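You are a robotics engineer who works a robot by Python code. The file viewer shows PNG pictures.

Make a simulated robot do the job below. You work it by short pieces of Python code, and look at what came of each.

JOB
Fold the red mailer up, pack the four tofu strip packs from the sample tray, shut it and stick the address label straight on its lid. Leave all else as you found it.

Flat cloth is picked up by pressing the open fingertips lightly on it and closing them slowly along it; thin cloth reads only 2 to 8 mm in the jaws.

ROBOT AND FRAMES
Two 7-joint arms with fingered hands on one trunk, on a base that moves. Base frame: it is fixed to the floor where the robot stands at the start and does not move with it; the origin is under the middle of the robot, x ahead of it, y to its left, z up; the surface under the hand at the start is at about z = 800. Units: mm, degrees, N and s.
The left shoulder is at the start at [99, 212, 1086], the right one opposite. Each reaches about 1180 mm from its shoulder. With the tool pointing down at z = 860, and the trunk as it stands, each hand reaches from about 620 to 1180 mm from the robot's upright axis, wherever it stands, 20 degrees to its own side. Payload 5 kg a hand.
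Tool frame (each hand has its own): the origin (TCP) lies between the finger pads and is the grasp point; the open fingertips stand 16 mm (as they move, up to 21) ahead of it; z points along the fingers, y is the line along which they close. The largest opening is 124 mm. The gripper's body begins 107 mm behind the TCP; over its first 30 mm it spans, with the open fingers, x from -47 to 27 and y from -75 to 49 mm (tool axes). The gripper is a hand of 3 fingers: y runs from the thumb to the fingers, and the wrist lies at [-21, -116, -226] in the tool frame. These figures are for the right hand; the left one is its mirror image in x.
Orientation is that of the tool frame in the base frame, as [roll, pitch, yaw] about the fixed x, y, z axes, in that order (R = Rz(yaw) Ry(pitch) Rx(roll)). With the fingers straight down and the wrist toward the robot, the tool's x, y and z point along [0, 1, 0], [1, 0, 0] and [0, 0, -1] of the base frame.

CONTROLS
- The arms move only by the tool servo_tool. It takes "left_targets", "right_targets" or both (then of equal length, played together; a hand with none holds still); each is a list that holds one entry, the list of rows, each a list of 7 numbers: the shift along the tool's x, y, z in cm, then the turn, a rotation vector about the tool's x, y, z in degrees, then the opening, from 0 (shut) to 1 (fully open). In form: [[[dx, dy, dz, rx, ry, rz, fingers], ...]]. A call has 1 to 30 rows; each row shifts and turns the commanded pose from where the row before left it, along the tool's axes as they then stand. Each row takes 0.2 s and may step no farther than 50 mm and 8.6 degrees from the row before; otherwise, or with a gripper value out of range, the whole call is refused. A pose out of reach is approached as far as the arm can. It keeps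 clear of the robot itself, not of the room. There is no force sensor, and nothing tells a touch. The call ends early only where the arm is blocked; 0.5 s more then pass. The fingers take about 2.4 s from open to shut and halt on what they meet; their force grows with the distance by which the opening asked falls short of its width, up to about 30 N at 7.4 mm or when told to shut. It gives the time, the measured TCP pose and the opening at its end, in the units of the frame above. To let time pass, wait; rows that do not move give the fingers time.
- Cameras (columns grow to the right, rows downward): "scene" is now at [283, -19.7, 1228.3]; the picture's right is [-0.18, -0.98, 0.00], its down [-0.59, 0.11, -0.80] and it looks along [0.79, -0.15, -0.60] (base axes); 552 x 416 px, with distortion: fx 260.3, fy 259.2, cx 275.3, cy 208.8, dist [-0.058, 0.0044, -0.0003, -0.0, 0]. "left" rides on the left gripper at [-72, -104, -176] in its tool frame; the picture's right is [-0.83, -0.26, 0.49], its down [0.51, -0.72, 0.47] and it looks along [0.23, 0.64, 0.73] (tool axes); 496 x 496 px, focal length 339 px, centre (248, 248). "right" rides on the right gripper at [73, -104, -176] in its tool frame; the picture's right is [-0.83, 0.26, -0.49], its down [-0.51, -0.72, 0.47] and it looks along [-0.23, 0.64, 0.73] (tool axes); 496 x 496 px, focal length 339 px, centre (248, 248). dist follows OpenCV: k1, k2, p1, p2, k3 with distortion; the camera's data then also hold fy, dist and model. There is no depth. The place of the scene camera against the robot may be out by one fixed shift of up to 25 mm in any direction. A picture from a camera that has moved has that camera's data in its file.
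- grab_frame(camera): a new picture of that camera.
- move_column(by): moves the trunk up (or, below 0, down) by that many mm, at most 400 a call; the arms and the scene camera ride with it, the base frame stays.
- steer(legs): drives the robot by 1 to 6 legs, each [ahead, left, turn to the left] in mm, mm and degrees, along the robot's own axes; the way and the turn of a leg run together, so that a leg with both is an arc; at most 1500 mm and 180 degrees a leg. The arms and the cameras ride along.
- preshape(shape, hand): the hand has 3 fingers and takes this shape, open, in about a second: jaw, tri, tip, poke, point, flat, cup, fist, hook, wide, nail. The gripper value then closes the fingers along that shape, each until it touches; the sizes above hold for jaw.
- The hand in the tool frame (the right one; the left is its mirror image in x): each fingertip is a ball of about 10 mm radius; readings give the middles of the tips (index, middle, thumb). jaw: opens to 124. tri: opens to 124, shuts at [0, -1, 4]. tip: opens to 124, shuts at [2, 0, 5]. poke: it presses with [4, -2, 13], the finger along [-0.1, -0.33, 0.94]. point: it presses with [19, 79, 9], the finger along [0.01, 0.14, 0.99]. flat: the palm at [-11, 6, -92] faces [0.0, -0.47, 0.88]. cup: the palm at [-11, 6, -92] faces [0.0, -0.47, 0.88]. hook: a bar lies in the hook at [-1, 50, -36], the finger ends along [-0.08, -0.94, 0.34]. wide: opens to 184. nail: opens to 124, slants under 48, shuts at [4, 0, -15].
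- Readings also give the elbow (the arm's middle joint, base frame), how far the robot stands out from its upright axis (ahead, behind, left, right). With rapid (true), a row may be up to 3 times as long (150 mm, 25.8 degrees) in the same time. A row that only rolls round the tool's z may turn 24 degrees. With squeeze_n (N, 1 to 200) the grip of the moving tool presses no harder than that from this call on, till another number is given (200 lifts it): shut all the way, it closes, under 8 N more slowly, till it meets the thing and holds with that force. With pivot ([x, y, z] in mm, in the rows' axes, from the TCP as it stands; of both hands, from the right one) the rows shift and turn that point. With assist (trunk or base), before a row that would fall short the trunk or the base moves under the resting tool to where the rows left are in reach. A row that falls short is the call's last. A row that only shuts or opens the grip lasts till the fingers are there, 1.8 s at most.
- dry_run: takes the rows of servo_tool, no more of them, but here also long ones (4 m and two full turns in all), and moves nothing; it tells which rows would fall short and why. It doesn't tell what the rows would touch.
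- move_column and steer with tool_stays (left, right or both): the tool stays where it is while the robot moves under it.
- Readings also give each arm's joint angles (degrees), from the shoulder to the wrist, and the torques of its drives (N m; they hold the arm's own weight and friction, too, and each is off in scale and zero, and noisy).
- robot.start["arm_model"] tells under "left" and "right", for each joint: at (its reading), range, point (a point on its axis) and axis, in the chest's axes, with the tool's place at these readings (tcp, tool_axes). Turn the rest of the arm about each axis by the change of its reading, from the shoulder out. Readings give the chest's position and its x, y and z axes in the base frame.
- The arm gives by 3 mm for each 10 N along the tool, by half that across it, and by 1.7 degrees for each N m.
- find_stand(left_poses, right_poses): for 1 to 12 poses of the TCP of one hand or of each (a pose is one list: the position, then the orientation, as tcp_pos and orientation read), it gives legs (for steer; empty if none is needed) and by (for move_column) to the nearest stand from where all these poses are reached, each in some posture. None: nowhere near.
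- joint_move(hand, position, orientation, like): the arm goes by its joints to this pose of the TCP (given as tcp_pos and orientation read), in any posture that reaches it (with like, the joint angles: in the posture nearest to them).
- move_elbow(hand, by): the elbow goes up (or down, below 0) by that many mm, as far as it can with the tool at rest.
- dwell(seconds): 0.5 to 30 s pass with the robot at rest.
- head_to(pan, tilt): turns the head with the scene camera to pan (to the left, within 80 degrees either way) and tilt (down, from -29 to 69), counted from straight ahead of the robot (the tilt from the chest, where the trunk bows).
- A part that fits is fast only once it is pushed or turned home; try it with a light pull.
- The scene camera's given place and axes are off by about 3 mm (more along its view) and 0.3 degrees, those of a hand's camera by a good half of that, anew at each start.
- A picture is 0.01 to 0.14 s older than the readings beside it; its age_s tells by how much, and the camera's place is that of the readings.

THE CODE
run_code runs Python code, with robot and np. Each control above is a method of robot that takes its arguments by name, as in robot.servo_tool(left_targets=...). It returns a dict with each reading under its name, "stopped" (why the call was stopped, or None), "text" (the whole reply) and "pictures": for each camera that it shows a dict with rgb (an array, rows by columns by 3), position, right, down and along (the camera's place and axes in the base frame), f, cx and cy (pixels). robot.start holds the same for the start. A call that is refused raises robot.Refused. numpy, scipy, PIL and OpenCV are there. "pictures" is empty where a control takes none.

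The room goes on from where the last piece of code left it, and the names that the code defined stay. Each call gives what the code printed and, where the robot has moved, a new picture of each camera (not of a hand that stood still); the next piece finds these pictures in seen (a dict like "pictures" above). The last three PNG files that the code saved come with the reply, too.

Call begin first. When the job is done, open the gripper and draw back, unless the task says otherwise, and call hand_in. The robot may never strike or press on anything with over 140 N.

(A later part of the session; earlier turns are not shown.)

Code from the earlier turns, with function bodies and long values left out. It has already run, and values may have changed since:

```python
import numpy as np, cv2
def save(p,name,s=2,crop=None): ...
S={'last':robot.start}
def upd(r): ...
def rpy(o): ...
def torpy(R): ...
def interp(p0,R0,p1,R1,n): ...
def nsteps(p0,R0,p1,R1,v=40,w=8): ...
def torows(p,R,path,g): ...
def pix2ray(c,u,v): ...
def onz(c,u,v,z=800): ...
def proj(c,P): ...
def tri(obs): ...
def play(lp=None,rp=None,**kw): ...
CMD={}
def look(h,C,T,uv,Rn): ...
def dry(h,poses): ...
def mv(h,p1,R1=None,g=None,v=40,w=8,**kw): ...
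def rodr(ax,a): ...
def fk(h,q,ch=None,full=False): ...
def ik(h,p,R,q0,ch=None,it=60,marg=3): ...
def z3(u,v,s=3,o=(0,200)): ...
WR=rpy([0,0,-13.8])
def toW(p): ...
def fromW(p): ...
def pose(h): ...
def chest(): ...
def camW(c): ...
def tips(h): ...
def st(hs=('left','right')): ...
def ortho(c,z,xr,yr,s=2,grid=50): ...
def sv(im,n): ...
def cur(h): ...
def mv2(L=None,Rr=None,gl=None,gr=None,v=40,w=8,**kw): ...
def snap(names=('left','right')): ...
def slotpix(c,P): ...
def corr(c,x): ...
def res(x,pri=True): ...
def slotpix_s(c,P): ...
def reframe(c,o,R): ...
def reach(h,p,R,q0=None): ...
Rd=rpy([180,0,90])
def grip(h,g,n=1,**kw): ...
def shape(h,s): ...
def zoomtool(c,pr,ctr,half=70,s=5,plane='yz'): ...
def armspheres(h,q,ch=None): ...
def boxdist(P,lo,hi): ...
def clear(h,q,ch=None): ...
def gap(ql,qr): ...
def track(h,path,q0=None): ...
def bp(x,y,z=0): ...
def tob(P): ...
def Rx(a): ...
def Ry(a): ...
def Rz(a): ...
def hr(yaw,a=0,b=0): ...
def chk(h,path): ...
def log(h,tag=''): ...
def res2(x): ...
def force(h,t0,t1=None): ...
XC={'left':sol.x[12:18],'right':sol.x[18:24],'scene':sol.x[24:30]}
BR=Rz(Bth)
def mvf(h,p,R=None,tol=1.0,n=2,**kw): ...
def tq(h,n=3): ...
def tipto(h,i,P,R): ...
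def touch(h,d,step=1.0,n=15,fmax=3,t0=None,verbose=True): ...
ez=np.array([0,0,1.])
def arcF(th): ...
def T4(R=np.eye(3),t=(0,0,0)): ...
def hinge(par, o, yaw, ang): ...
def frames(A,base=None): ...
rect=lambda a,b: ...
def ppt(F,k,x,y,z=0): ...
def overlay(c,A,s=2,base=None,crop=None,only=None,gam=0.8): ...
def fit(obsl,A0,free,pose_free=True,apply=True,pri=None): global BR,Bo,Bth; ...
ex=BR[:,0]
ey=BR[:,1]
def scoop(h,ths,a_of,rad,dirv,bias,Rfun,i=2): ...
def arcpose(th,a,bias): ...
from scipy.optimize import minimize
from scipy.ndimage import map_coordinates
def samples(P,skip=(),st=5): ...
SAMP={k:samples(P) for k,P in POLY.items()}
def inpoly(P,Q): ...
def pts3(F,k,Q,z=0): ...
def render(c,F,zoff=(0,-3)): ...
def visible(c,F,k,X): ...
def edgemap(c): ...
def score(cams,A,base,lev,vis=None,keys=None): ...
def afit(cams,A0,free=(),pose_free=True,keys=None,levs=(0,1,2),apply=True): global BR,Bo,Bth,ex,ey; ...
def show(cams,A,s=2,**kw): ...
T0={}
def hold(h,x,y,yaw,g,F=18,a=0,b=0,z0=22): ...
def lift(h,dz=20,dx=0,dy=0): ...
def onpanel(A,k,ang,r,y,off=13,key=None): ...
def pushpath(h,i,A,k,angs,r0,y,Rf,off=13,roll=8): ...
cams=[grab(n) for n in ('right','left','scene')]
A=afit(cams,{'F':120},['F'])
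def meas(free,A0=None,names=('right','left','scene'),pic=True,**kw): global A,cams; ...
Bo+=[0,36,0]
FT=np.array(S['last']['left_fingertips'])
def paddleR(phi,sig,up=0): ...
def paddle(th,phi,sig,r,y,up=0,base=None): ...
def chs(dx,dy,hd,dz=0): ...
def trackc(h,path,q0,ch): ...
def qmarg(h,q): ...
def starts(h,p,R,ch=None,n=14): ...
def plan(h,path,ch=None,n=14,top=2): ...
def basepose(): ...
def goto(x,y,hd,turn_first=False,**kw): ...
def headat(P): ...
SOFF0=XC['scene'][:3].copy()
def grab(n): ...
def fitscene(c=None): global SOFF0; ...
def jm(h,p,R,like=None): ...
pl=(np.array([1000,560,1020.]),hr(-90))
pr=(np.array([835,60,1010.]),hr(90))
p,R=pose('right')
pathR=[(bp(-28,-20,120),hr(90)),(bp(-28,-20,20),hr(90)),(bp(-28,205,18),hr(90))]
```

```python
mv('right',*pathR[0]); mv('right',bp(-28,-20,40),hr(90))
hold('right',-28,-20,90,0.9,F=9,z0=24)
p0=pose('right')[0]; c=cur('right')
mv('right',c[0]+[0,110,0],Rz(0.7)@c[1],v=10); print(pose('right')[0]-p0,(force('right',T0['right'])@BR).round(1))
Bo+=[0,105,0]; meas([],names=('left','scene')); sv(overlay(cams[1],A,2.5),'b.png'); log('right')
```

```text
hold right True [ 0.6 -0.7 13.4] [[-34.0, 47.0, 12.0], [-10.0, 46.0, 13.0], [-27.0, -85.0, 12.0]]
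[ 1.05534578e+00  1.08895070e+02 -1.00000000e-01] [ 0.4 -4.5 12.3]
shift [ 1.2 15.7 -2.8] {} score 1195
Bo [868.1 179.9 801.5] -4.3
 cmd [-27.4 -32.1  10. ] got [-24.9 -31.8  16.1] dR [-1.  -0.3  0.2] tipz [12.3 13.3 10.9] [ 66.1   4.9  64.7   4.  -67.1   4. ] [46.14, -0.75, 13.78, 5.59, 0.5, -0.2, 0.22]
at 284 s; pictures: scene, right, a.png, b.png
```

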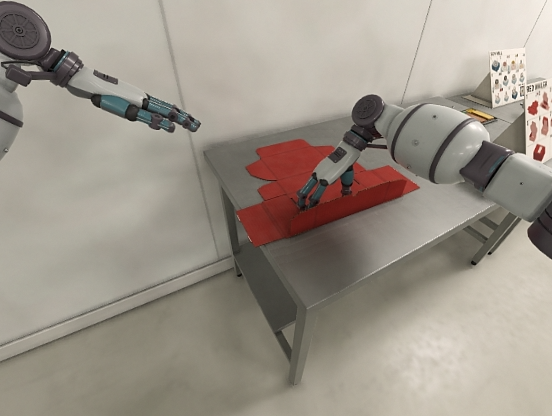

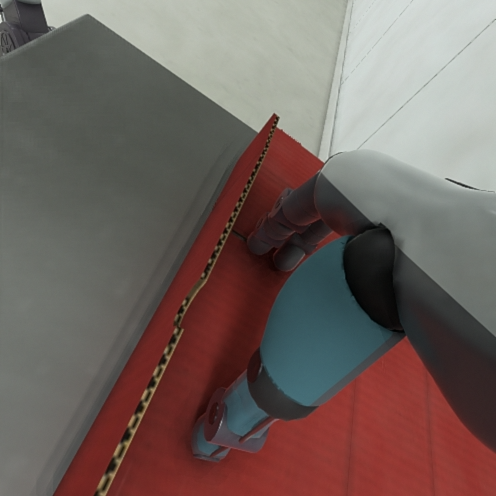

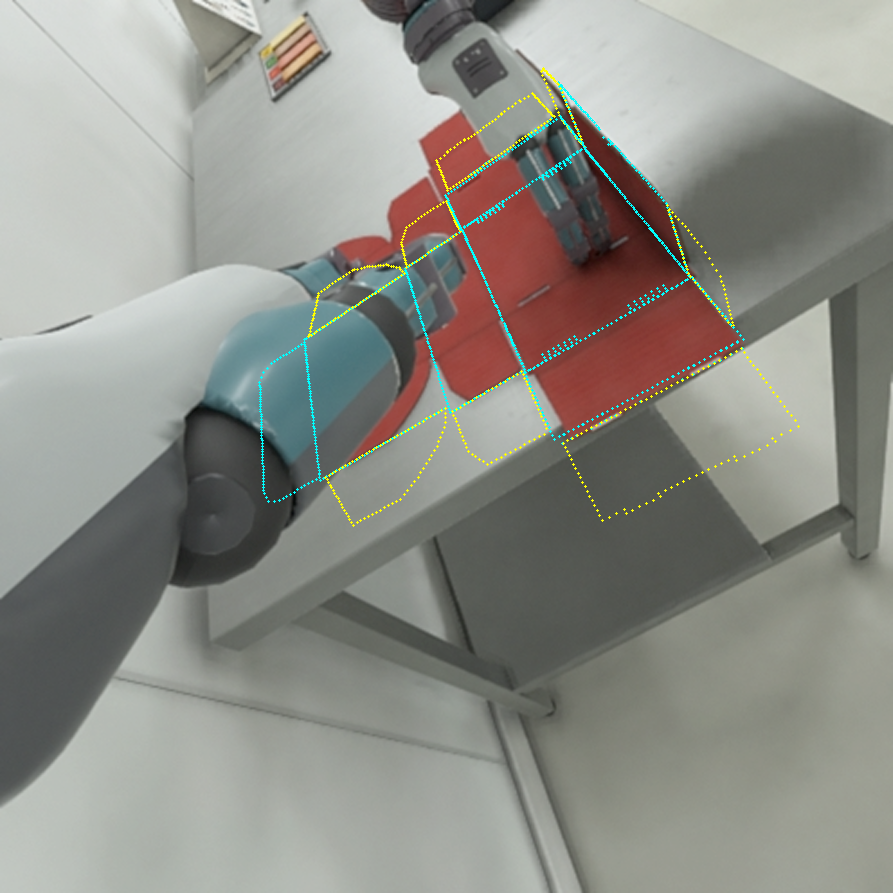

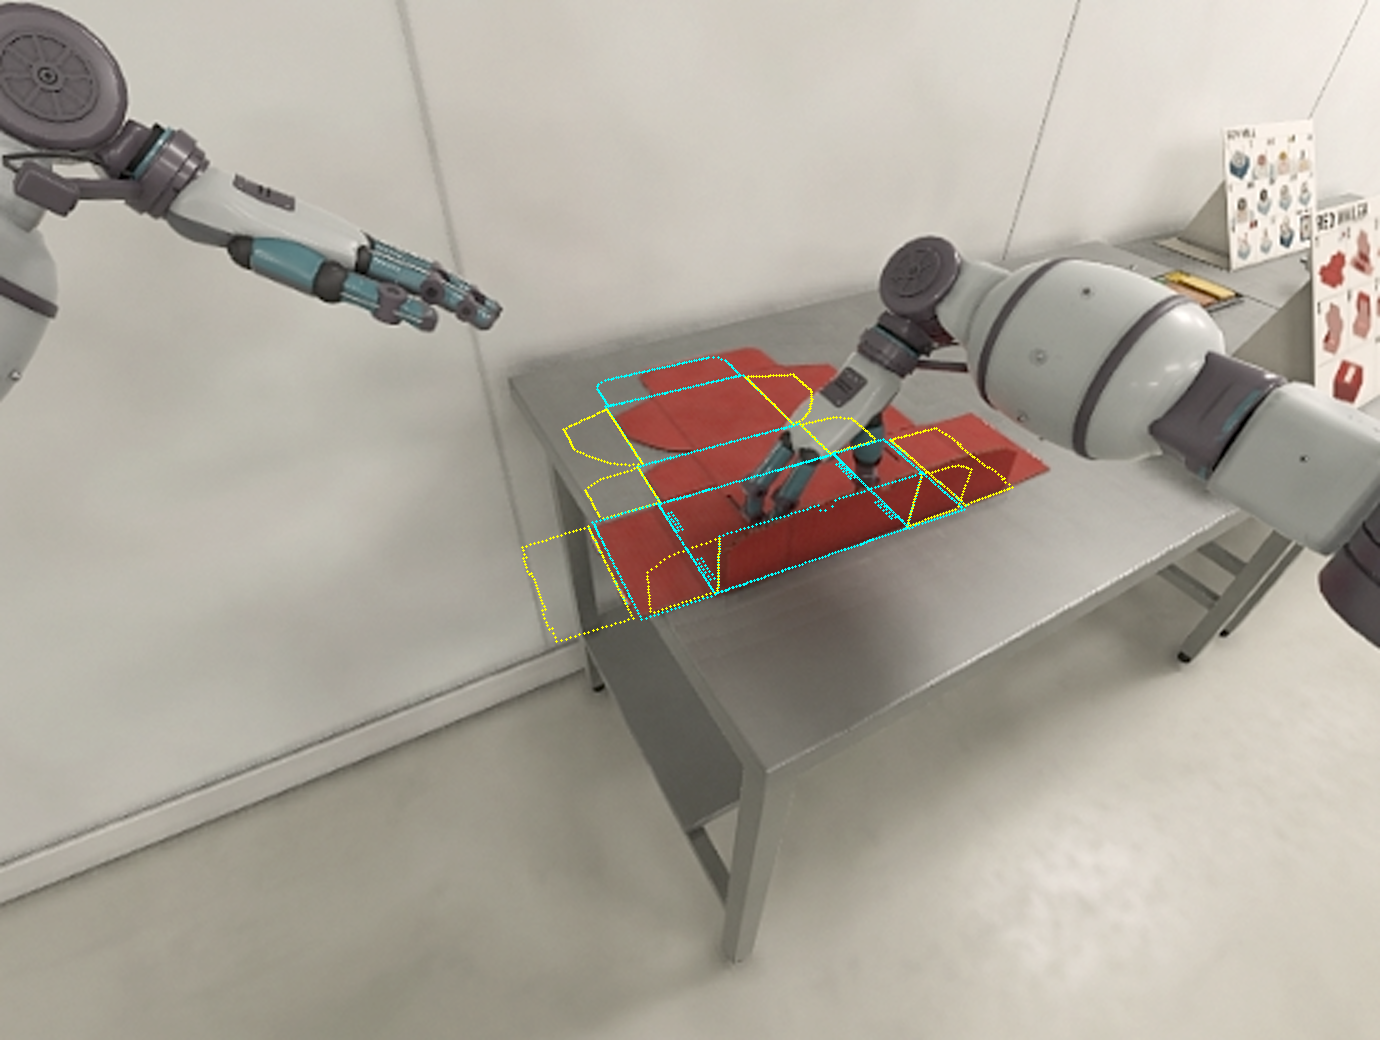

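```python
lift('right',130)
Bo=np.array([866,103,801.5]); Bth=-4.3; BR=Rz(Bth)
mv('right',bp(-76,-35,130),hr(0)); meas([]); meas(['F'],pic=True); st(('right',))
chk('right',[(bp(-76,-35,55),hr(0)),(np.array([790,250,856.]),Rd)])
```

```text
shift [-2.6  3.4  1.2] {} score 2281
Bo [863.4 106.4 801.5] -3.1
shift [-0.4 -0.3  0.1] {'F': 92.2} score 2312
Bo [863.  106.  801.5] -3.0
right [790.5  73.9 933.2] [179.5  -0.2  85.5] w 113.5 jaw q [122, 49, -90, 102, 74, -55, 26] el [ 242.  -33. 1158.] tips [[857.1, 76.8, 928.9], [855.6, 52.5, 928.4], [723.6, 78.7, 928.6]]
t 287.8 stopped None
right err 0.0 {'table': 102, 'disp': 334, 'card': 581} gap 316 [117, 40, -93, 115, 57, -58, 47]
at 288 s; pictures: scene, right, a.png
```

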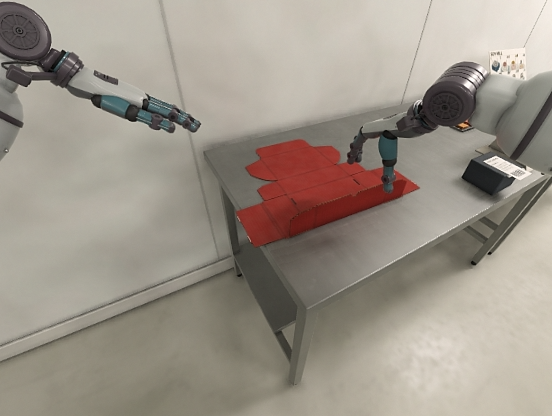

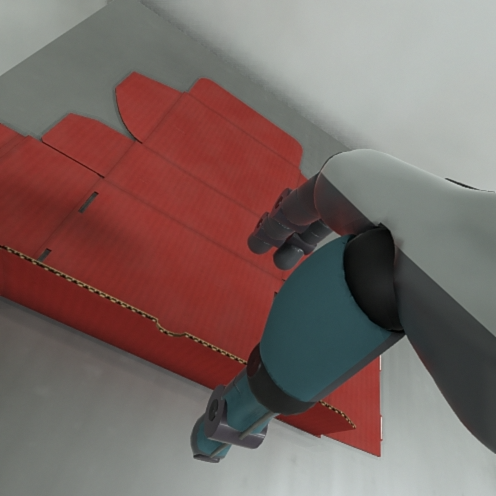

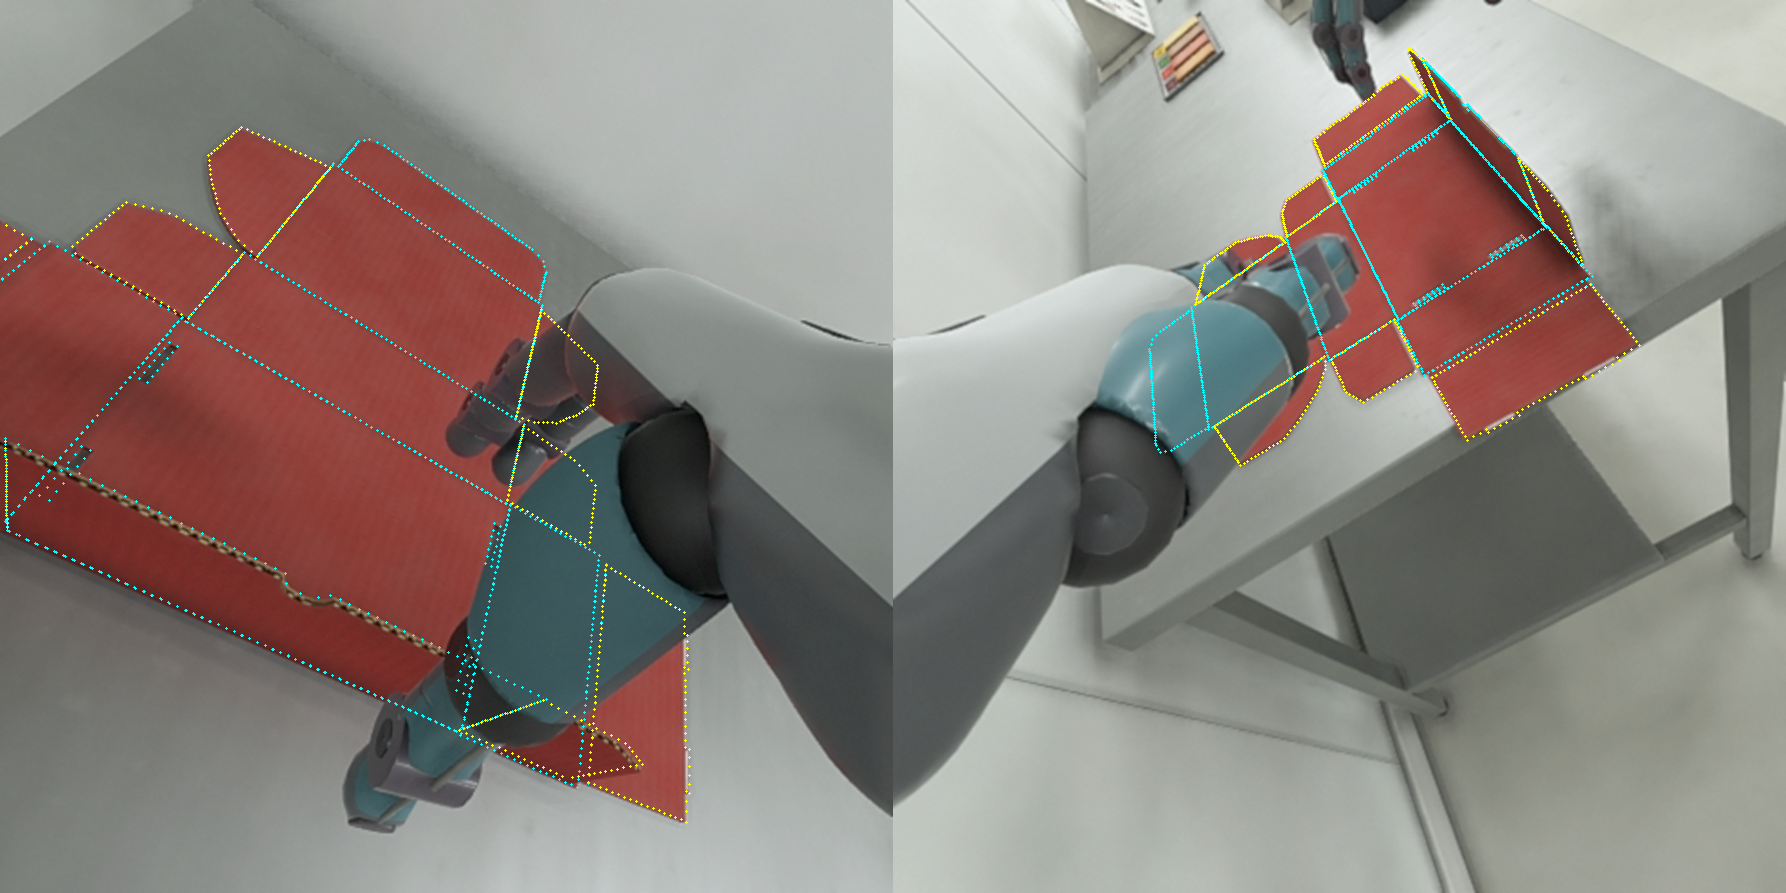

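```python
A['F']=91
grip('right',0.35); mvf('right',bp(-75.5,-35,60),hr(0))
grip('right',0.0,squeeze_n=15); upd(robot.dwell(seconds=0.5)); log('right'); print(S['last']['right_gripper_width'])
def dragto(h,x,y,yaw,v=12):
    global Bo,BR,Bth,ex,ey
    p,R=cur(h); Bn=np.array([x,y,Bo[2]]); D=Rz(yaw-Bth)
    r=mv(h,Bn+D@(p-Bo),D@R,v=v,w=3); Bo=Bn; Bth=yaw; BR=Rz(yaw); ex,ey=BR[:,0],BR[:,1]
dragto('right',866,190,-1); meas([],pic=False)
dragto('right',866,280,1); meas([]); sv(overlay(cams[2],A,2.5),'b.png')
```

```text
cmd [-75.5 -35.   60. ] got [-75.2 -35.5  59. ] dR [-0.2  0.1 -0.2] tipz [55.1 54.4 56.7] [  7.5   3.9   8.6   4.6 -11.8   2.3] [44.84, 2.3, 23.03, 1.87, -0.38, 0.77, 0.21]
0.6
shift [  2.3 -13.3 -10.5] {} score 2097
Bo [868.3 176.7 801.5] -11.5
shift [ 1.6 -1.  -0.8] {} score 2130
Bo [867.6 279.  801.5] 0.2
at 298 s; pictures: scene, right, a.png, b.png
```

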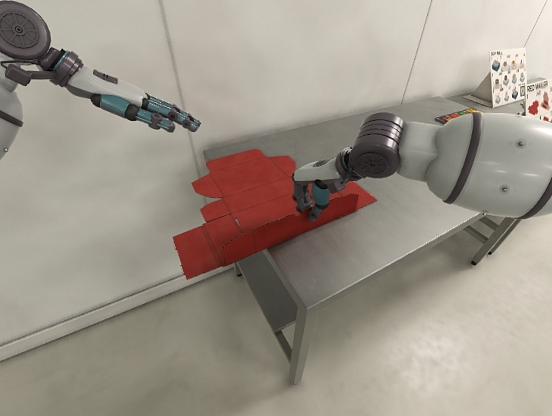

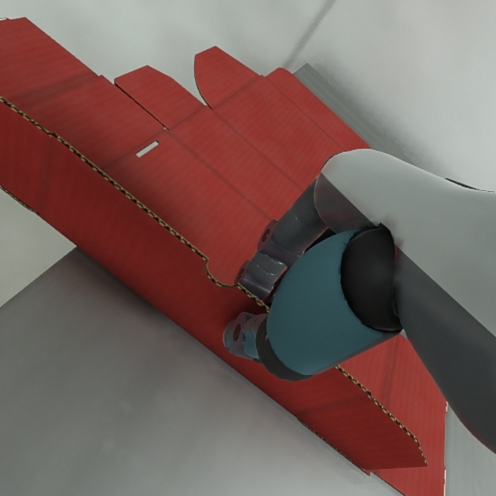

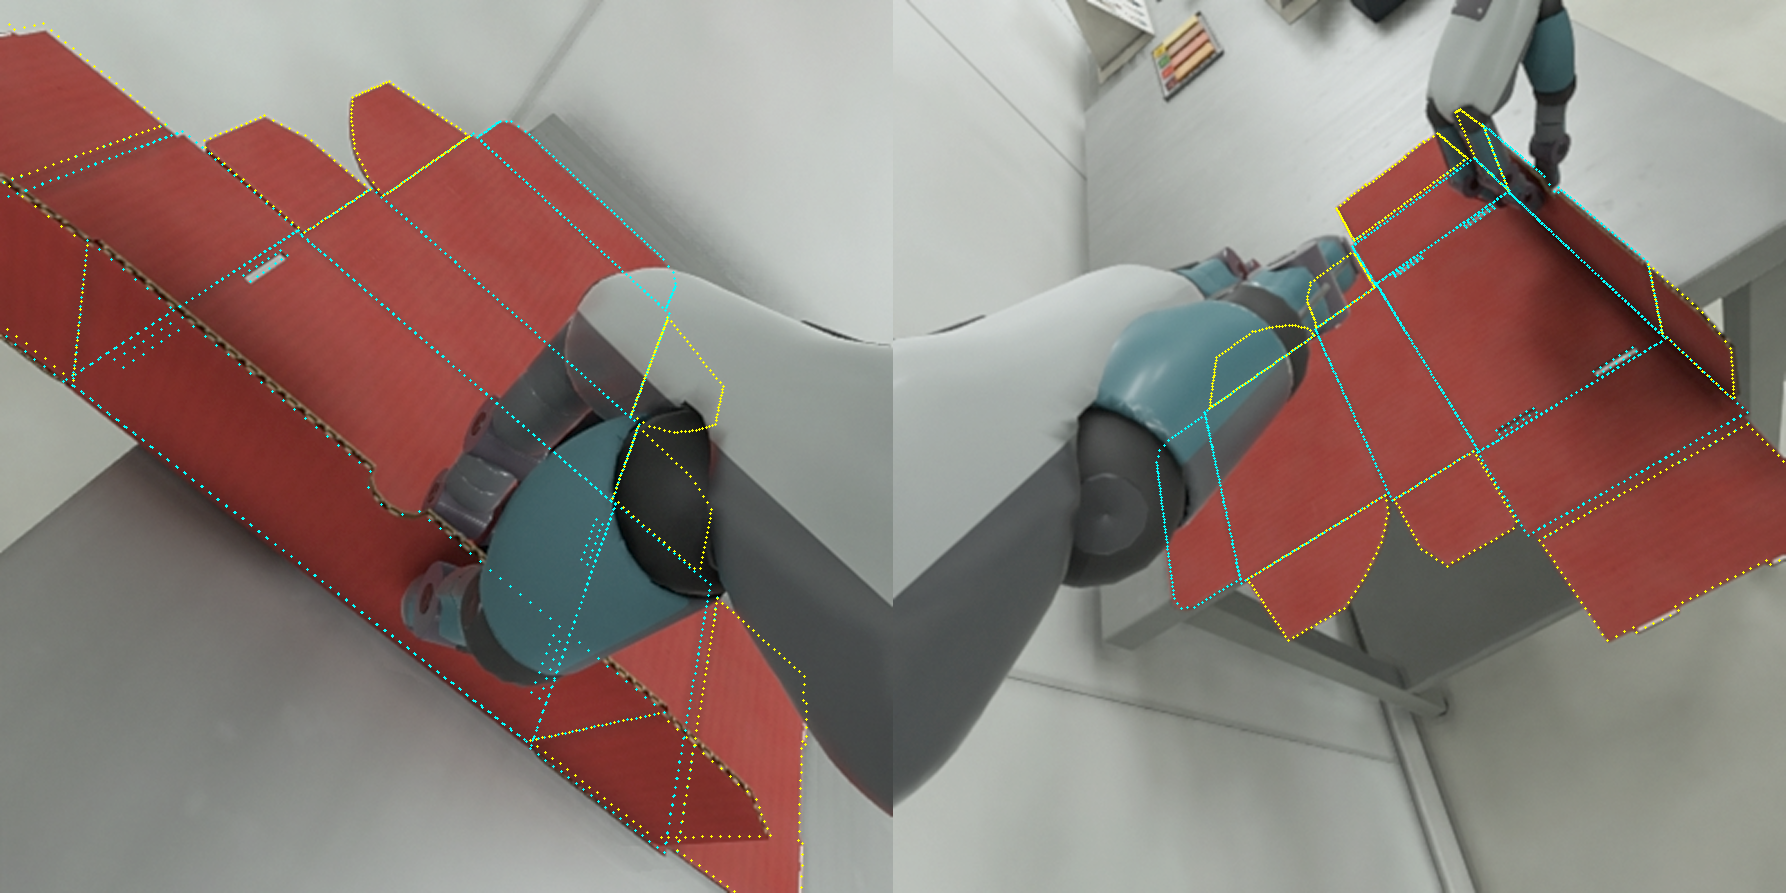

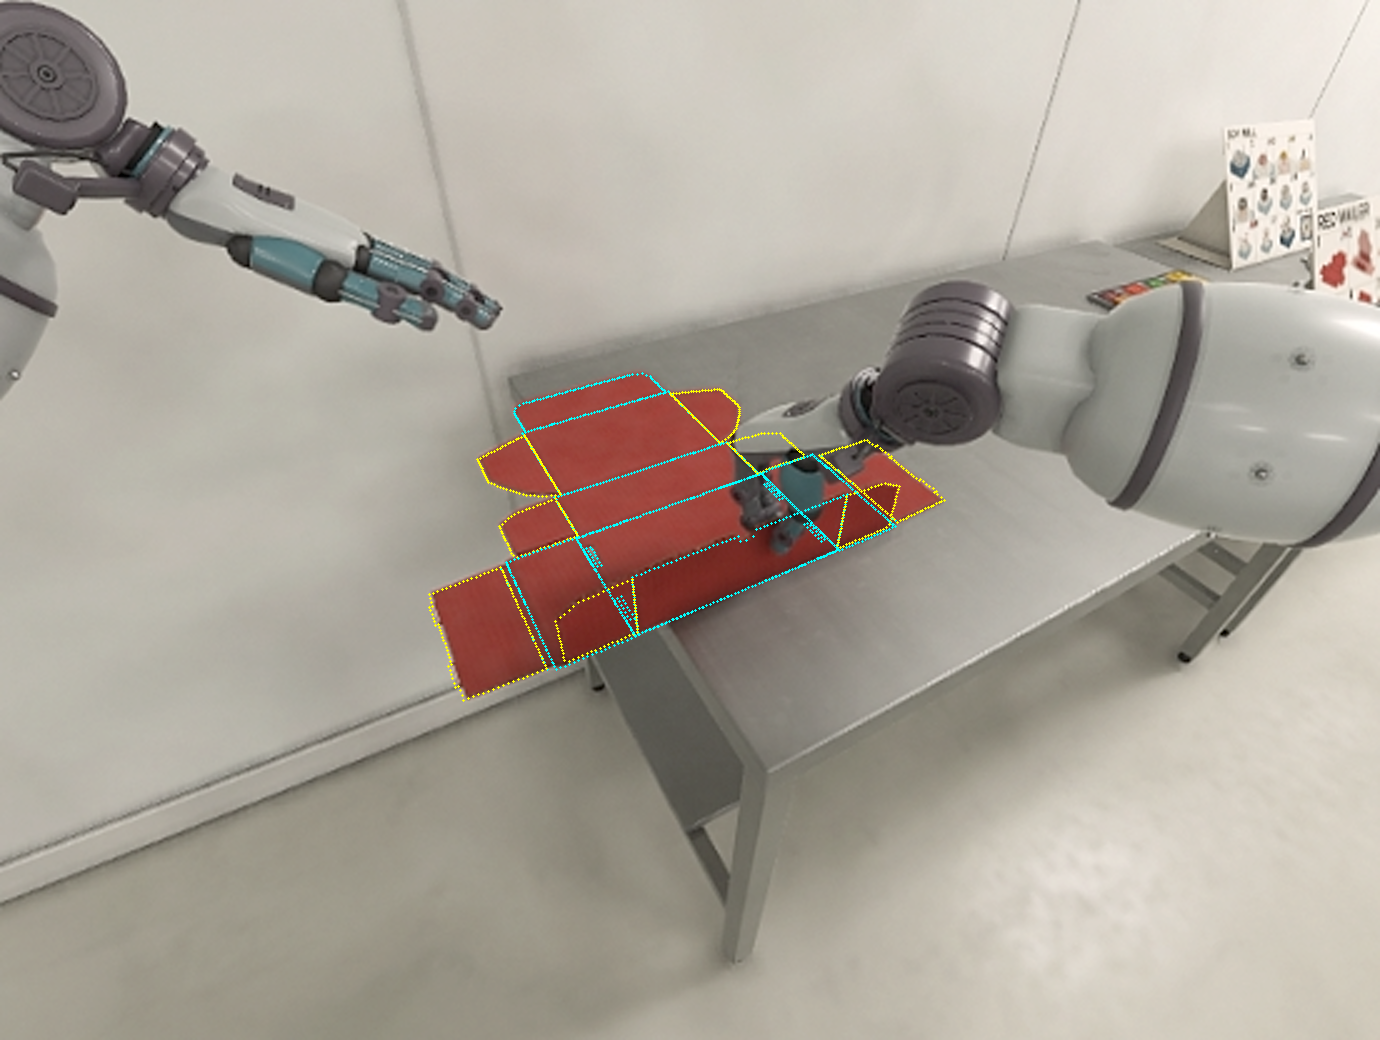

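```python
dragto('right',866,290,0.5)
grip('right',0.4,squeeze_n=200); mv('right',cur('right')[0]+ez*75); shape('right','wide'); upd(robot.dwell(seconds=0.5)); print(S['last']['right_fingertips'])
meas([],pic=False)
mv('right',bp(-34,-35,135),hr(90)); grip('right',0.9); print(S['last']['right_fingertips'])
mv('right',bp(-34,-35,40),hr(90)); hold('right',-34,-35,90,0.9,F=20,z0=16)
def paddle(th,phi,sig,r,y,up=0,base=None,i=1):
    R=paddleR(phi,sig,up); F=frames({'B':th},base); return ppt(F,'B',r,y,-11.5)-R@FT[i],R
def pad(t,y=101): return paddle(t,38+max(t,0)*0.58,17,64-max(t,0)/135*9,y)
pre=pad(-25,170)
rs=plan('left',[pre,pad(-15)]+[pad(t) for t in (0,30,60,90,115,135)],n=16,top=3)
st(('left',))
```

```text
[[8.8, 101.1, -18.5], [-16.3, 102.3, -18.5], [0.0, -102.4, -20.5]]
shift [-1.   1.4  0.3] {} score 2318
Bo [865.  291.4 801.5] 0.8
[[7.9, 90.8, -9.4], [-16.0, 92.2, -9.0], [-0.3, -93.5, -9.8]]
hold right True [ 0.1 -1.2 21.2] [[-40.0, 58.0, 12.0], [-18.0, 59.0, 12.0], [-33.0, -134.0, 10.0]]
   left err 0.3 marg 4 {'table': 118, 'disp': 834, 'card': 999} [49, 36, -13, 58, 160, -100, 30] -> [50, 47, -12, 93, 121, -84, -8]
   left err 0.0 marg 3 {'table': 118, 'disp': 834, 'card': 999} [99, 49, -130, 58, 50, 111, 169] -> [138, 61, -144, 93, 9, 60, 122]
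   left err 31.0 marg 3 {'table': 118, 'disp': 831, 'card': 999} [48, 32, -5, 58, -27, 101, -146] -> [50, 20, 17, 97, -84, 112, -169]
left [ 998.5  561.1 1020.9] [179.8   0.   -1.5] w 119.0 flat q [78, 60, -18, 104, 92, -90, -24] el [ 818.  989. 1012.] tips [[979.3, 443.3, 1051.4], [1009.7, 430.3, 1044.9], [946.2, 493.9, 1078.6]]
t 316.2 stopped None
at 316 s; pictures: scene, right
```

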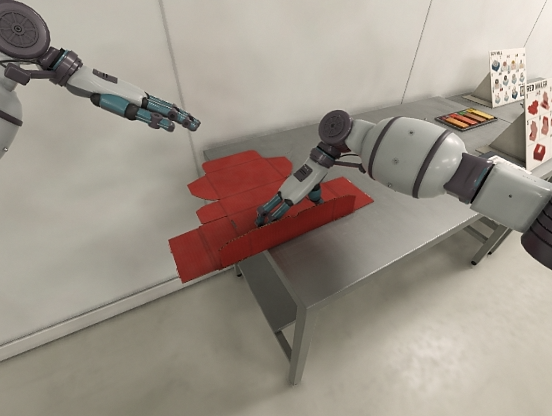

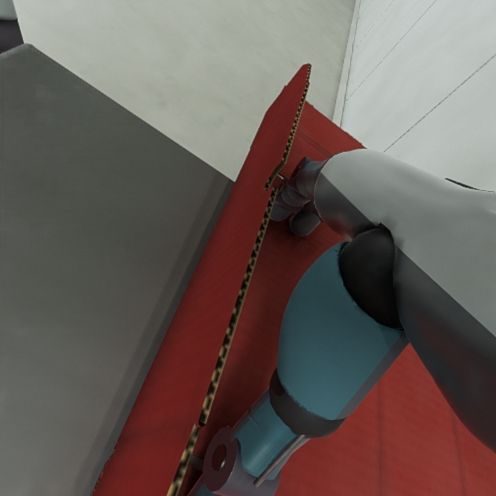

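```python
appr=[pad(110,235),pad(60,235),pad(10,235),pad(-25,235),pad(-25,101)]
sw=[pad(t) for t in (0,30,60,90,115,135)]
qs=chk('left',appr+sw)
for q in qs: print(q.round(),fk('left',q,full=True)[2][[3,5]].round().tolist())
print(dry('left',appr+sw))
```

```text
left err 0.3 {'table': 118, 'disp': 834, 'card': 999} gap 194 [50, 46, -11, 93, 120, -85, -7]
[ 40.  57.  -8.  87. 140. -92.  -9.] [[709.0, 1059.0, 903.0], [1075.0, 810.0, 883.0]]
[  48.   51.  -14.   71.  154. -101.    8.] [[726.0, 1006.0, 872.0], [1116.0, 810.0, 797.0]]
[  47.   42.  -10.   61.  161. -103.   29.] [[700.0, 957.0, 816.0], [1098.0, 810.0, 688.0]]
[  45.   39.   -8.   58.  161. -104.   32.] [[683.0, 946.0, 797.0], [1075.0, 810.0, 641.0]]
[ 53.  31. -14.  56. 156. -97.  30.] [[701.0, 863.0, 783.0], [1077.0, 676.0, 641.0]]
[ 54.  32. -13.  58. 157. -95.  33.] [[708.0, 868.0, 789.0], [1088.0, 676.0, 667.0]]
[ 57.  35. -13.  61. 149. -97.  23.] [[729.0, 878.0, 810.0], [1116.0, 676.0, 731.0]]
[ 57.  38. -13.  69. 142. -96.  14.] [[737.0, 901.0, 825.0], [1118.0, 676.0, 797.0]]
[ 55.  42. -12.  79. 133. -93.   6.] [[736.0, 930.0, 835.0], [1098.0, 676.0, 853.0]]
[ 52.  44. -11.  87. 126. -89.  -1.] [[730.0, 955.0, 842.0], [1070.0, 676.0, 889.0]]
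[ 50.  46. -11.  93. 120. -85.  -7.] [[723.0, 974.0, 846.0], [1044.0, 675.0, 909.0]]
every row is in reach
left fingertips at the last pose, as now bent (base frame): [[1046.0, 484.0, 877.0], [1054.0, 468.0, 848.0], [1059.0, 535.0, 917.0]]
at 316 s; pictures: scene
```

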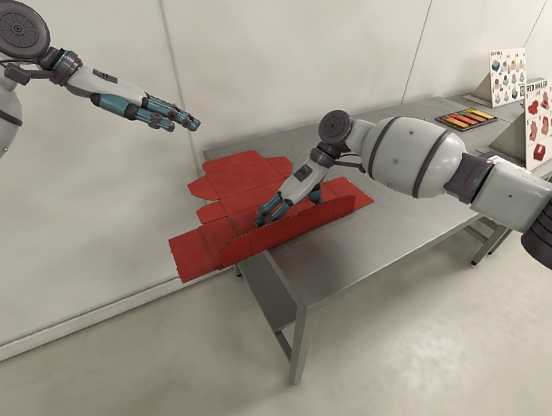

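```python
def thru(h,poses,v=30,w=7,**kw):
    p,R=cur(h); path=[]
    for e in poses:
        path+=interp(p,R,np.array(e[0],float),e[1],nsteps(p,R,np.array(e[0],float),e[1],v,w)); p,R=np.array(e[0],float),e[1]
    return play(**{('lp' if h=='left' else 'rp'):path},**kw)
r=thru('left',appr[:4])
if not r['stopped']:
    mvf('left',*pad(-25,150)); st(('left',)); print(tob(tips('left')).round())
    mv('left',*pad(-20,103),v=12); print(tob(tips('left')).round()); log('right')
c=grab('scene'); sv(overlay(c,A,3,crop=(50,100,450,380)),'b.png')
```

```text
left [972.4 566.5 810.7] [ -11.8   37.8 -179.9] w 119.0 flat q [50, 29, -2, 57, 149, -101, 36] el [677. 870. 770.] tips [[1018.2, 456.9, 778.2], [991.6, 443.6, 762.5], [1055.5, 511.2, 786.1]]
t 325.0 stopped None
[[155. 163. -23.]
 [129. 151. -39.]
 [193. 217. -15.]]
[[158. 116. -20.]
 [131. 103. -36.]
 [196. 170. -12.]]
 cmd [-34. -35.  -8.] got [-32.9 -34.    0.5] dR [-0.3 -0.2  0.3] tipz [10.  11.8  8.7] [ 88.   -9.1  92.6 -10.8 -92.8  -8.7] [38.45, 0.19, 9.64, 3.24, -0.91, -0.16, -0.01]
at 326 s; pictures: scene, left, b.png
```

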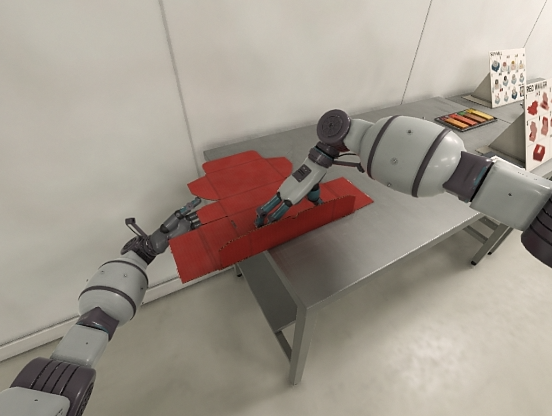

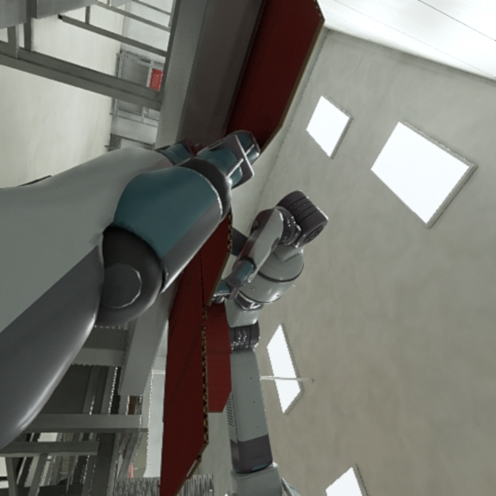

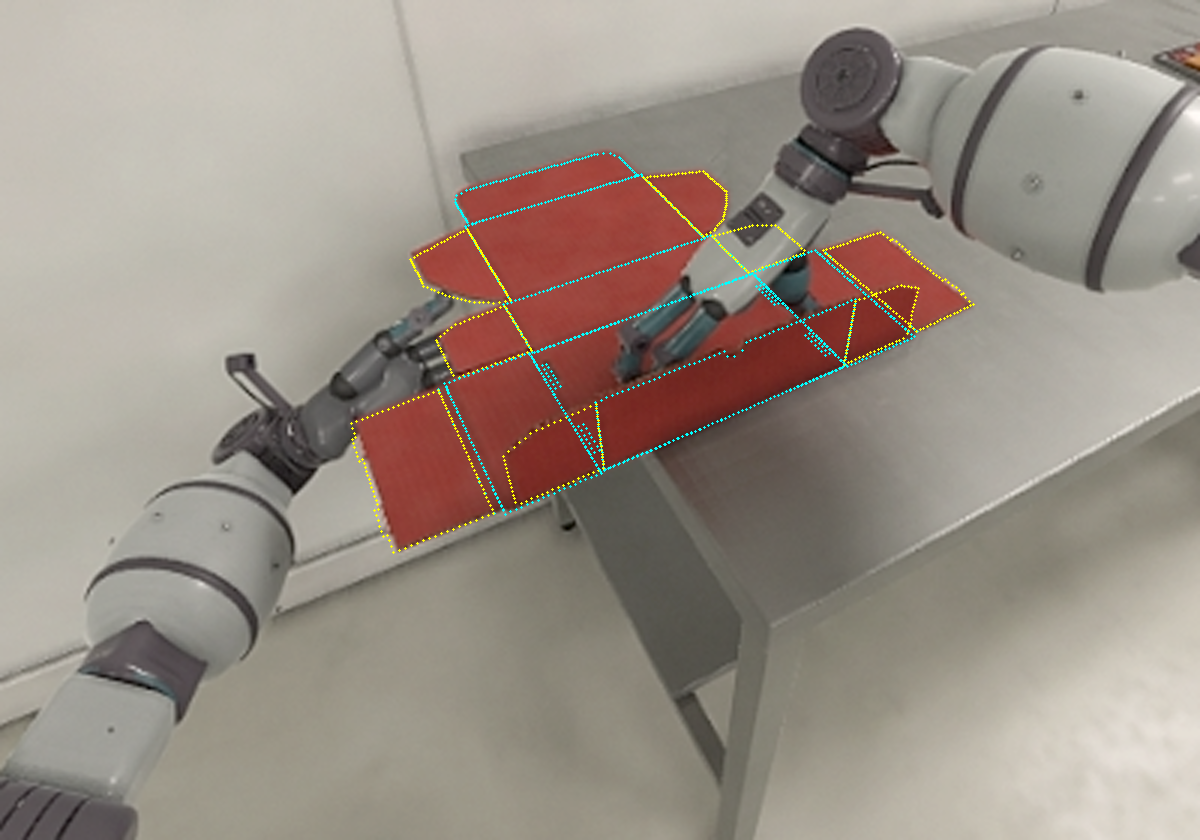

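```python
def pad2(t,y=95):
    tt=max(t,0); R=paddleR(38+tt*0.6,17); F=frames({'B':t}); r=np.interp(tt,[0,40,80,135],[41,43,56,56])
    p=ppt(F,'B',r,y,-11.5)-R@FT[1]; n=F['B'][:3,2]
    hi=max((R@(FT[0]-FT[1]))@n,0)
    return p-n*hi,R
mv('left',*pad2(-12),v=10); TL0=np.array(S['last']['left_joint torques'])
play(lp=[pad2(t) for t in range(-8,61,4)]); log('right'); print(tob(tips('left')).round())
meas(['B','lid','wL'],{'B':58,'lid':-5,'wL':5},names=('scene','right'),pic=False); sv(overlay(cams[0],A,3,crop=(50,50,450,350)),'b.png')
```

```text
cmd [-34. -35.  -8.] got [-33.1 -34.5   0.4] dR [-0.3 -0.3  0.3] tipz [ 9.5 11.8 10.1] [ 88.9  -8.7  92.6 -10.8 -91.8 -10.2] [38.01, 0.92, 8.82, 3.21, -1.5, -0.01, 0.05]
[[128. 108.  62.]
 [116.  94.  30.]
 [156. 159.  88.]]
shift [ 1.  -1.4  0.4] {'B': 60.6, 'lid': -6.0, 'wL': 9.3} score 1152
Bo [866.  290.  801.5] 1.2
at 332 s; pictures: scene, left, b.png
```

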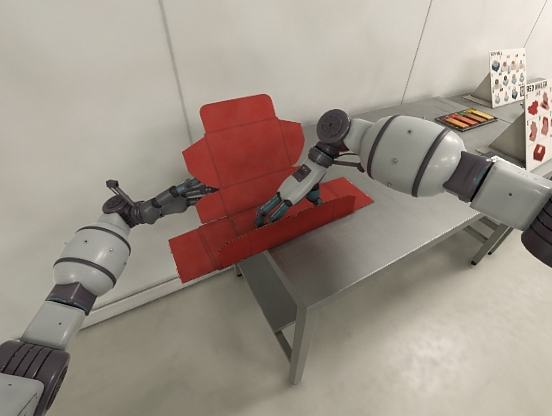

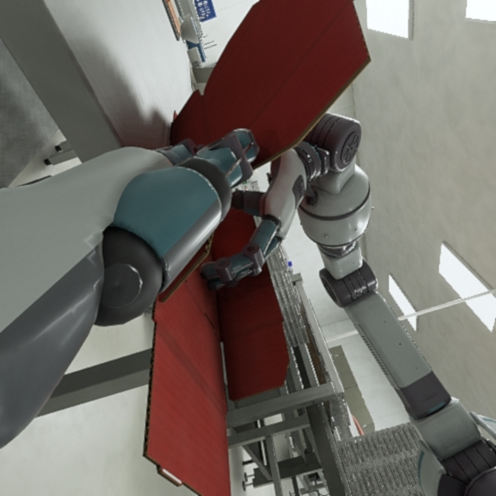

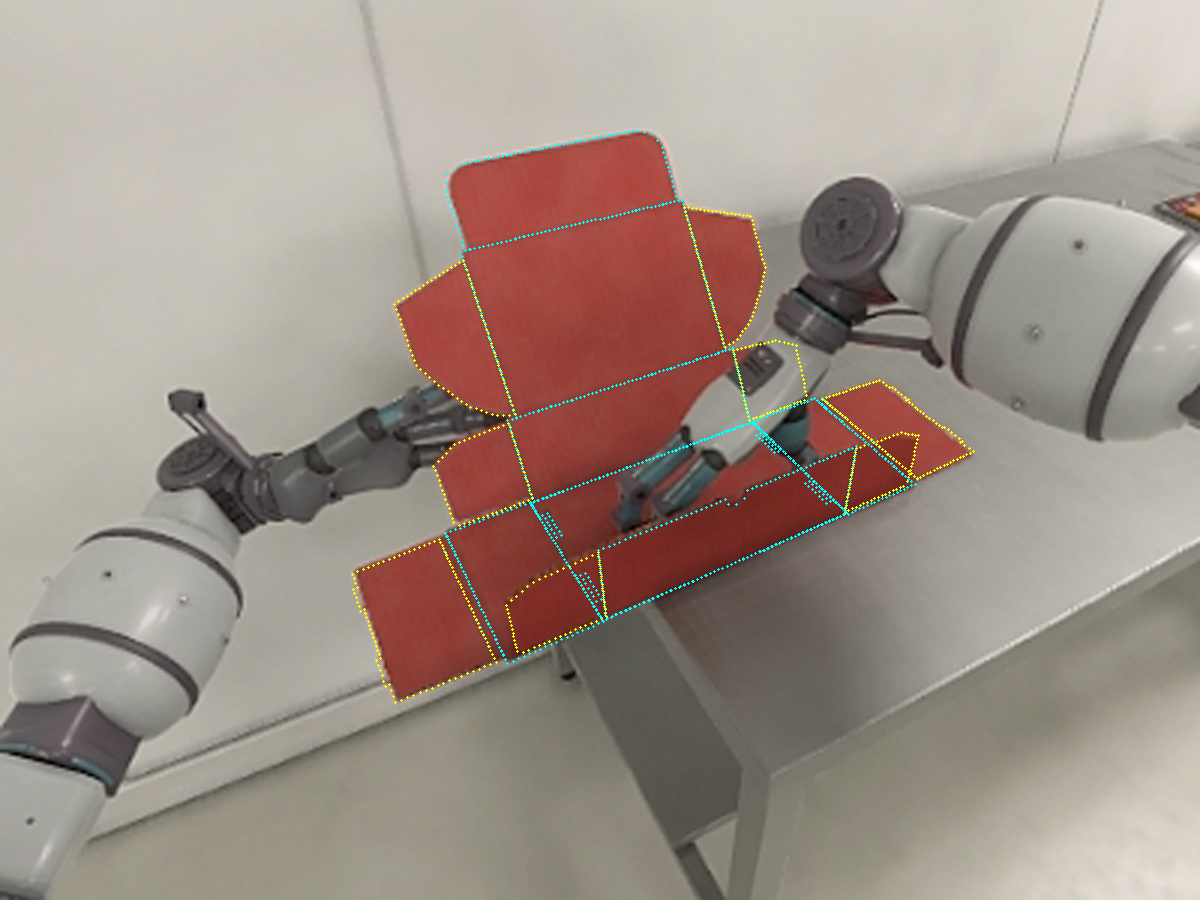

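```python
yf=lambda t:np.interp(t,[60,100],[95,70])
play(lp=[pad2(t,yf(t)) for t in range(64,113,4)]); log('right'); print(tob(tips('left')).round(),(force('right',T0['right'])@BR).round(1))
meas(['B','lid'],{'B':110,'lid':0,'wL':0},names=('scene','right','left'),pic=True); sv(overlay(cams[0],A,3,crop=(50,50,450,350)),'b.png')
```

```text
cmd [-35.2 -33.4  -8. ] got [-34.6 -32.8   0.5] dR [-0.4 -0.3  0.3] tipz [10.  12.   9.7] [ 87.9  -8.9  92.6 -10.8 -92.9  -9.8] [39.49, -0.45, 9.2, 1.72, -1.47, 0.14, 0.06]
[[ 65.  84.  86.]
 [ 72.  69.  54.]
 [ 72. 137. 125.]] [-0.8 -0.8 23.3]
shift [-1.4  1.   0.1] {'B': 106.0, 'lid': -3.6} score 1576
Bo [864.6 291.  801.5] 1.3
at 335 s; pictures: scene, left, a.png, b.png
```

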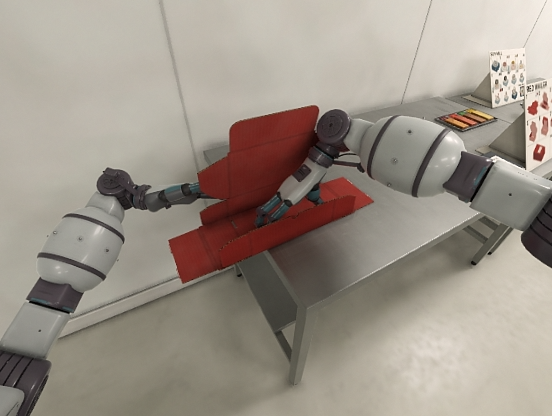

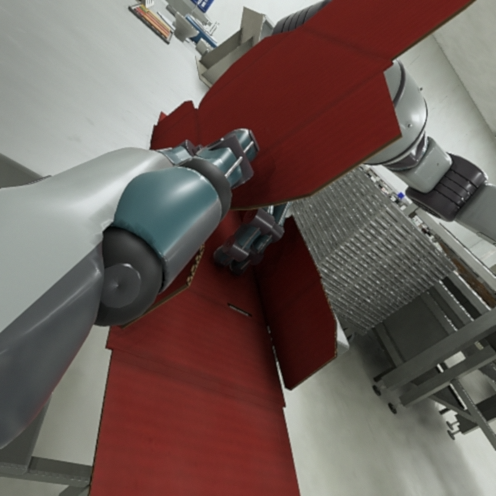

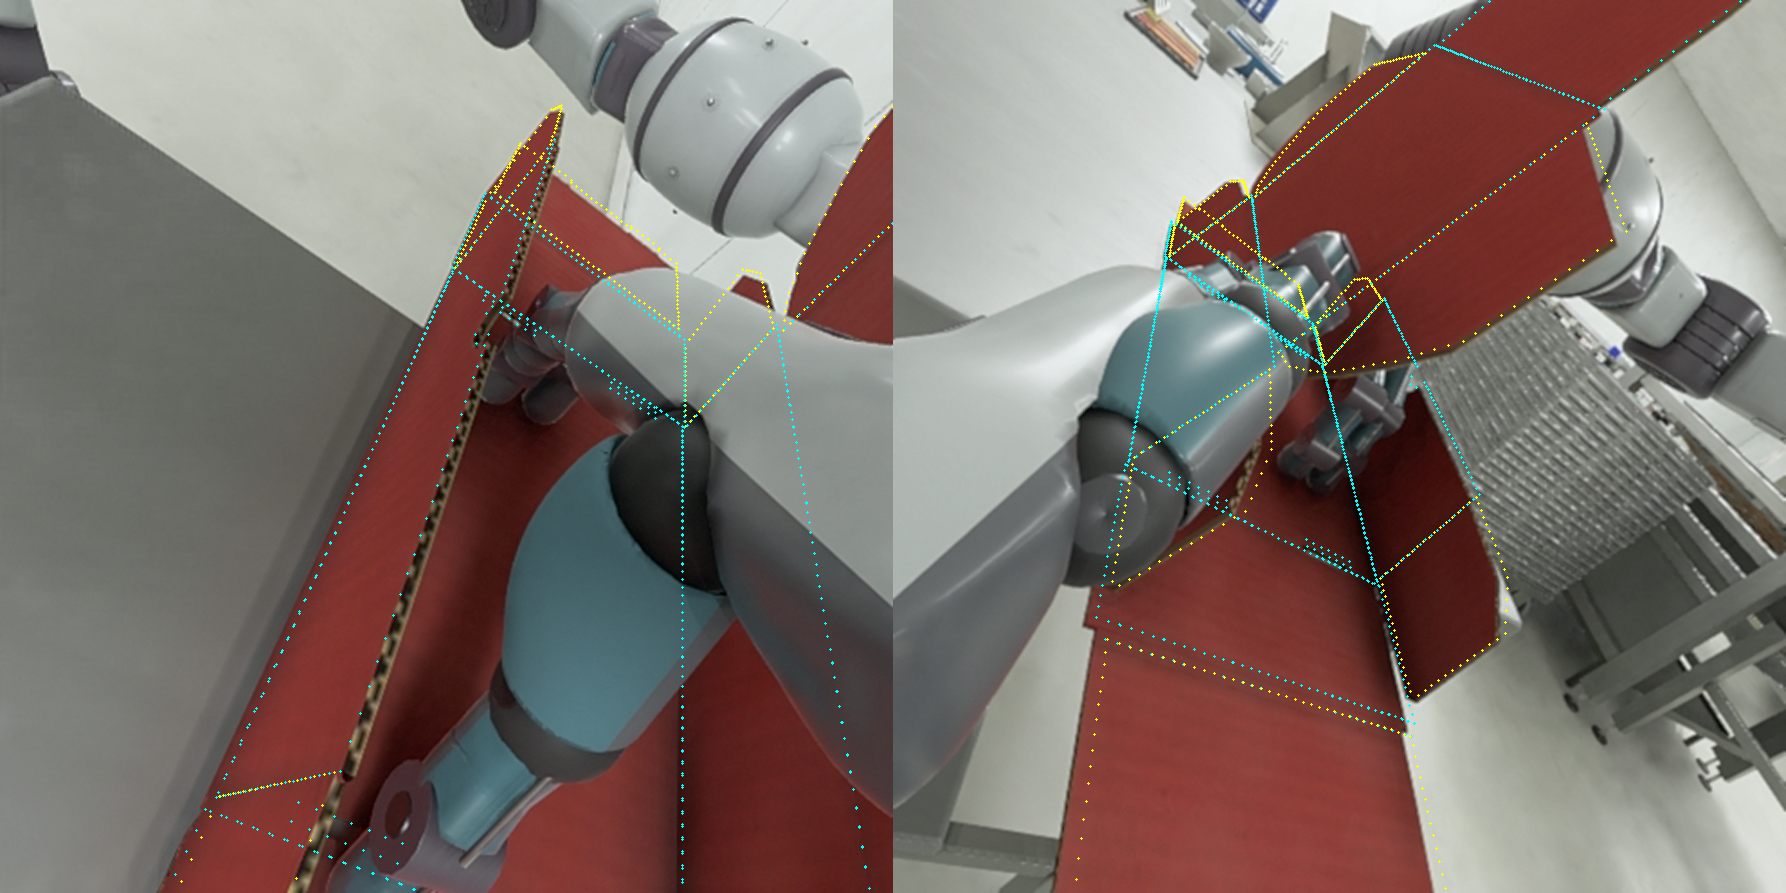

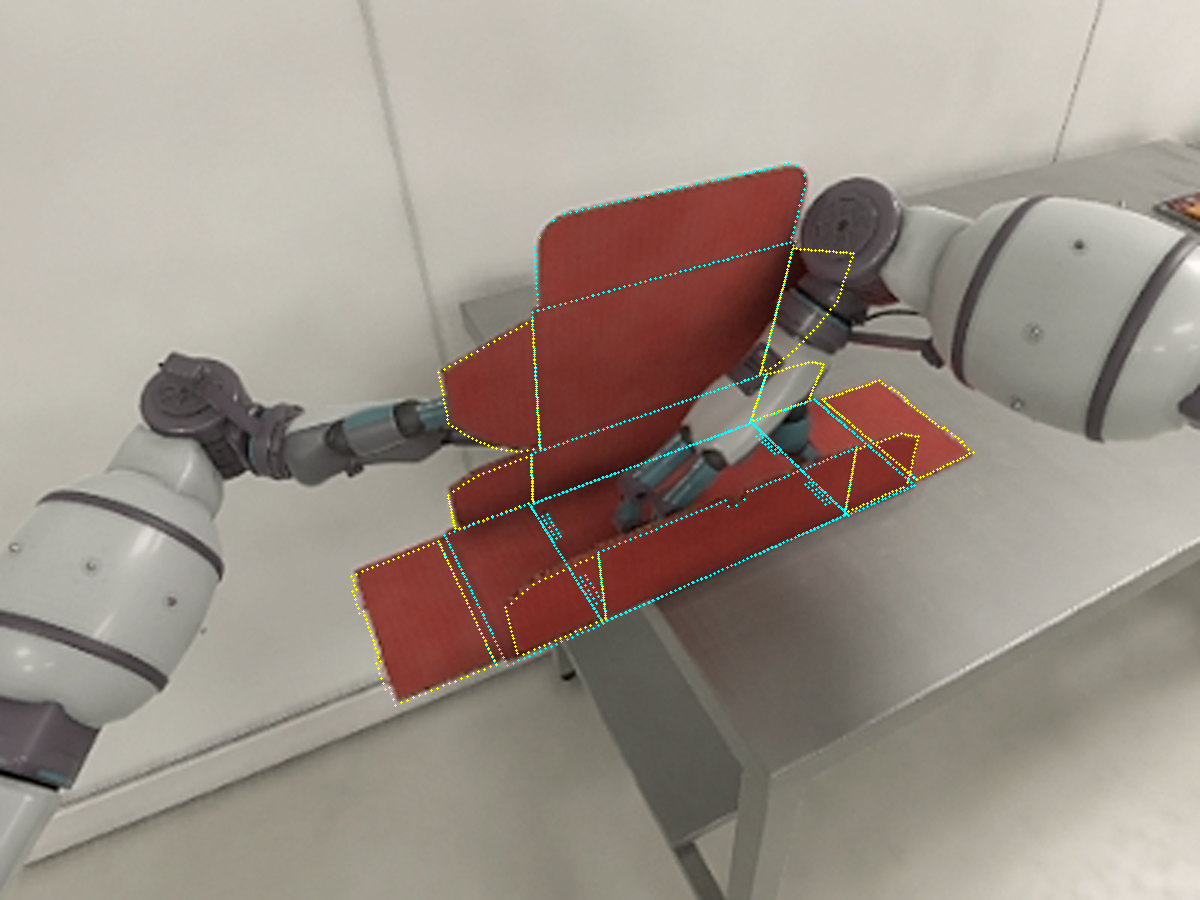

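```python
def pad3(t,y=70):
    R=paddleR(np.interp(t,[112,130],[105,98]),17); F=frames({'B':t})
    return ppt(F,'B',np.interp(t,[112,140],[56,58]),y,-11.5)-R@FT[1],R
play(lp=[pad3(t) for t in range(115,137,3)]); log('right'); print(tob(tips('left')).round(),(force('right',T0['right'])@BR).round(1))
meas(['B','lid','wR'],{'B':128,'lid':-22,'wR':-20},names=('scene','right','left'),pic=True); sv(overlay(cams[0],A,3,crop=(50,50,450,350)),'b.png')
```

```text
cmd [-34.  -34.3  -8. ] got [-34.5 -33.6  -0.3] dR [-0.3 -0.1 -0.4] tipz [ 9.  11.   8.2] [ 88.8  -8.9  94.2 -10.8 -91.6  -9. ] [41.06, -0.39, 10.88, 1.22, -1.3, 1.05, 0.16]
[[ 53.  85.  81.]
 [ 56.  71.  52.]
 [ 63. 139. 118.]] [-4.  -1.1 21.4]
shift [-3.4  1.   1.2] {'B': 143.0, 'lid': -11.0, 'wR': 1.4} score 1422
Bo [861.3 292.  801.5] 2.5
at 337 s; pictures: scene, left, a.png, b.png
```

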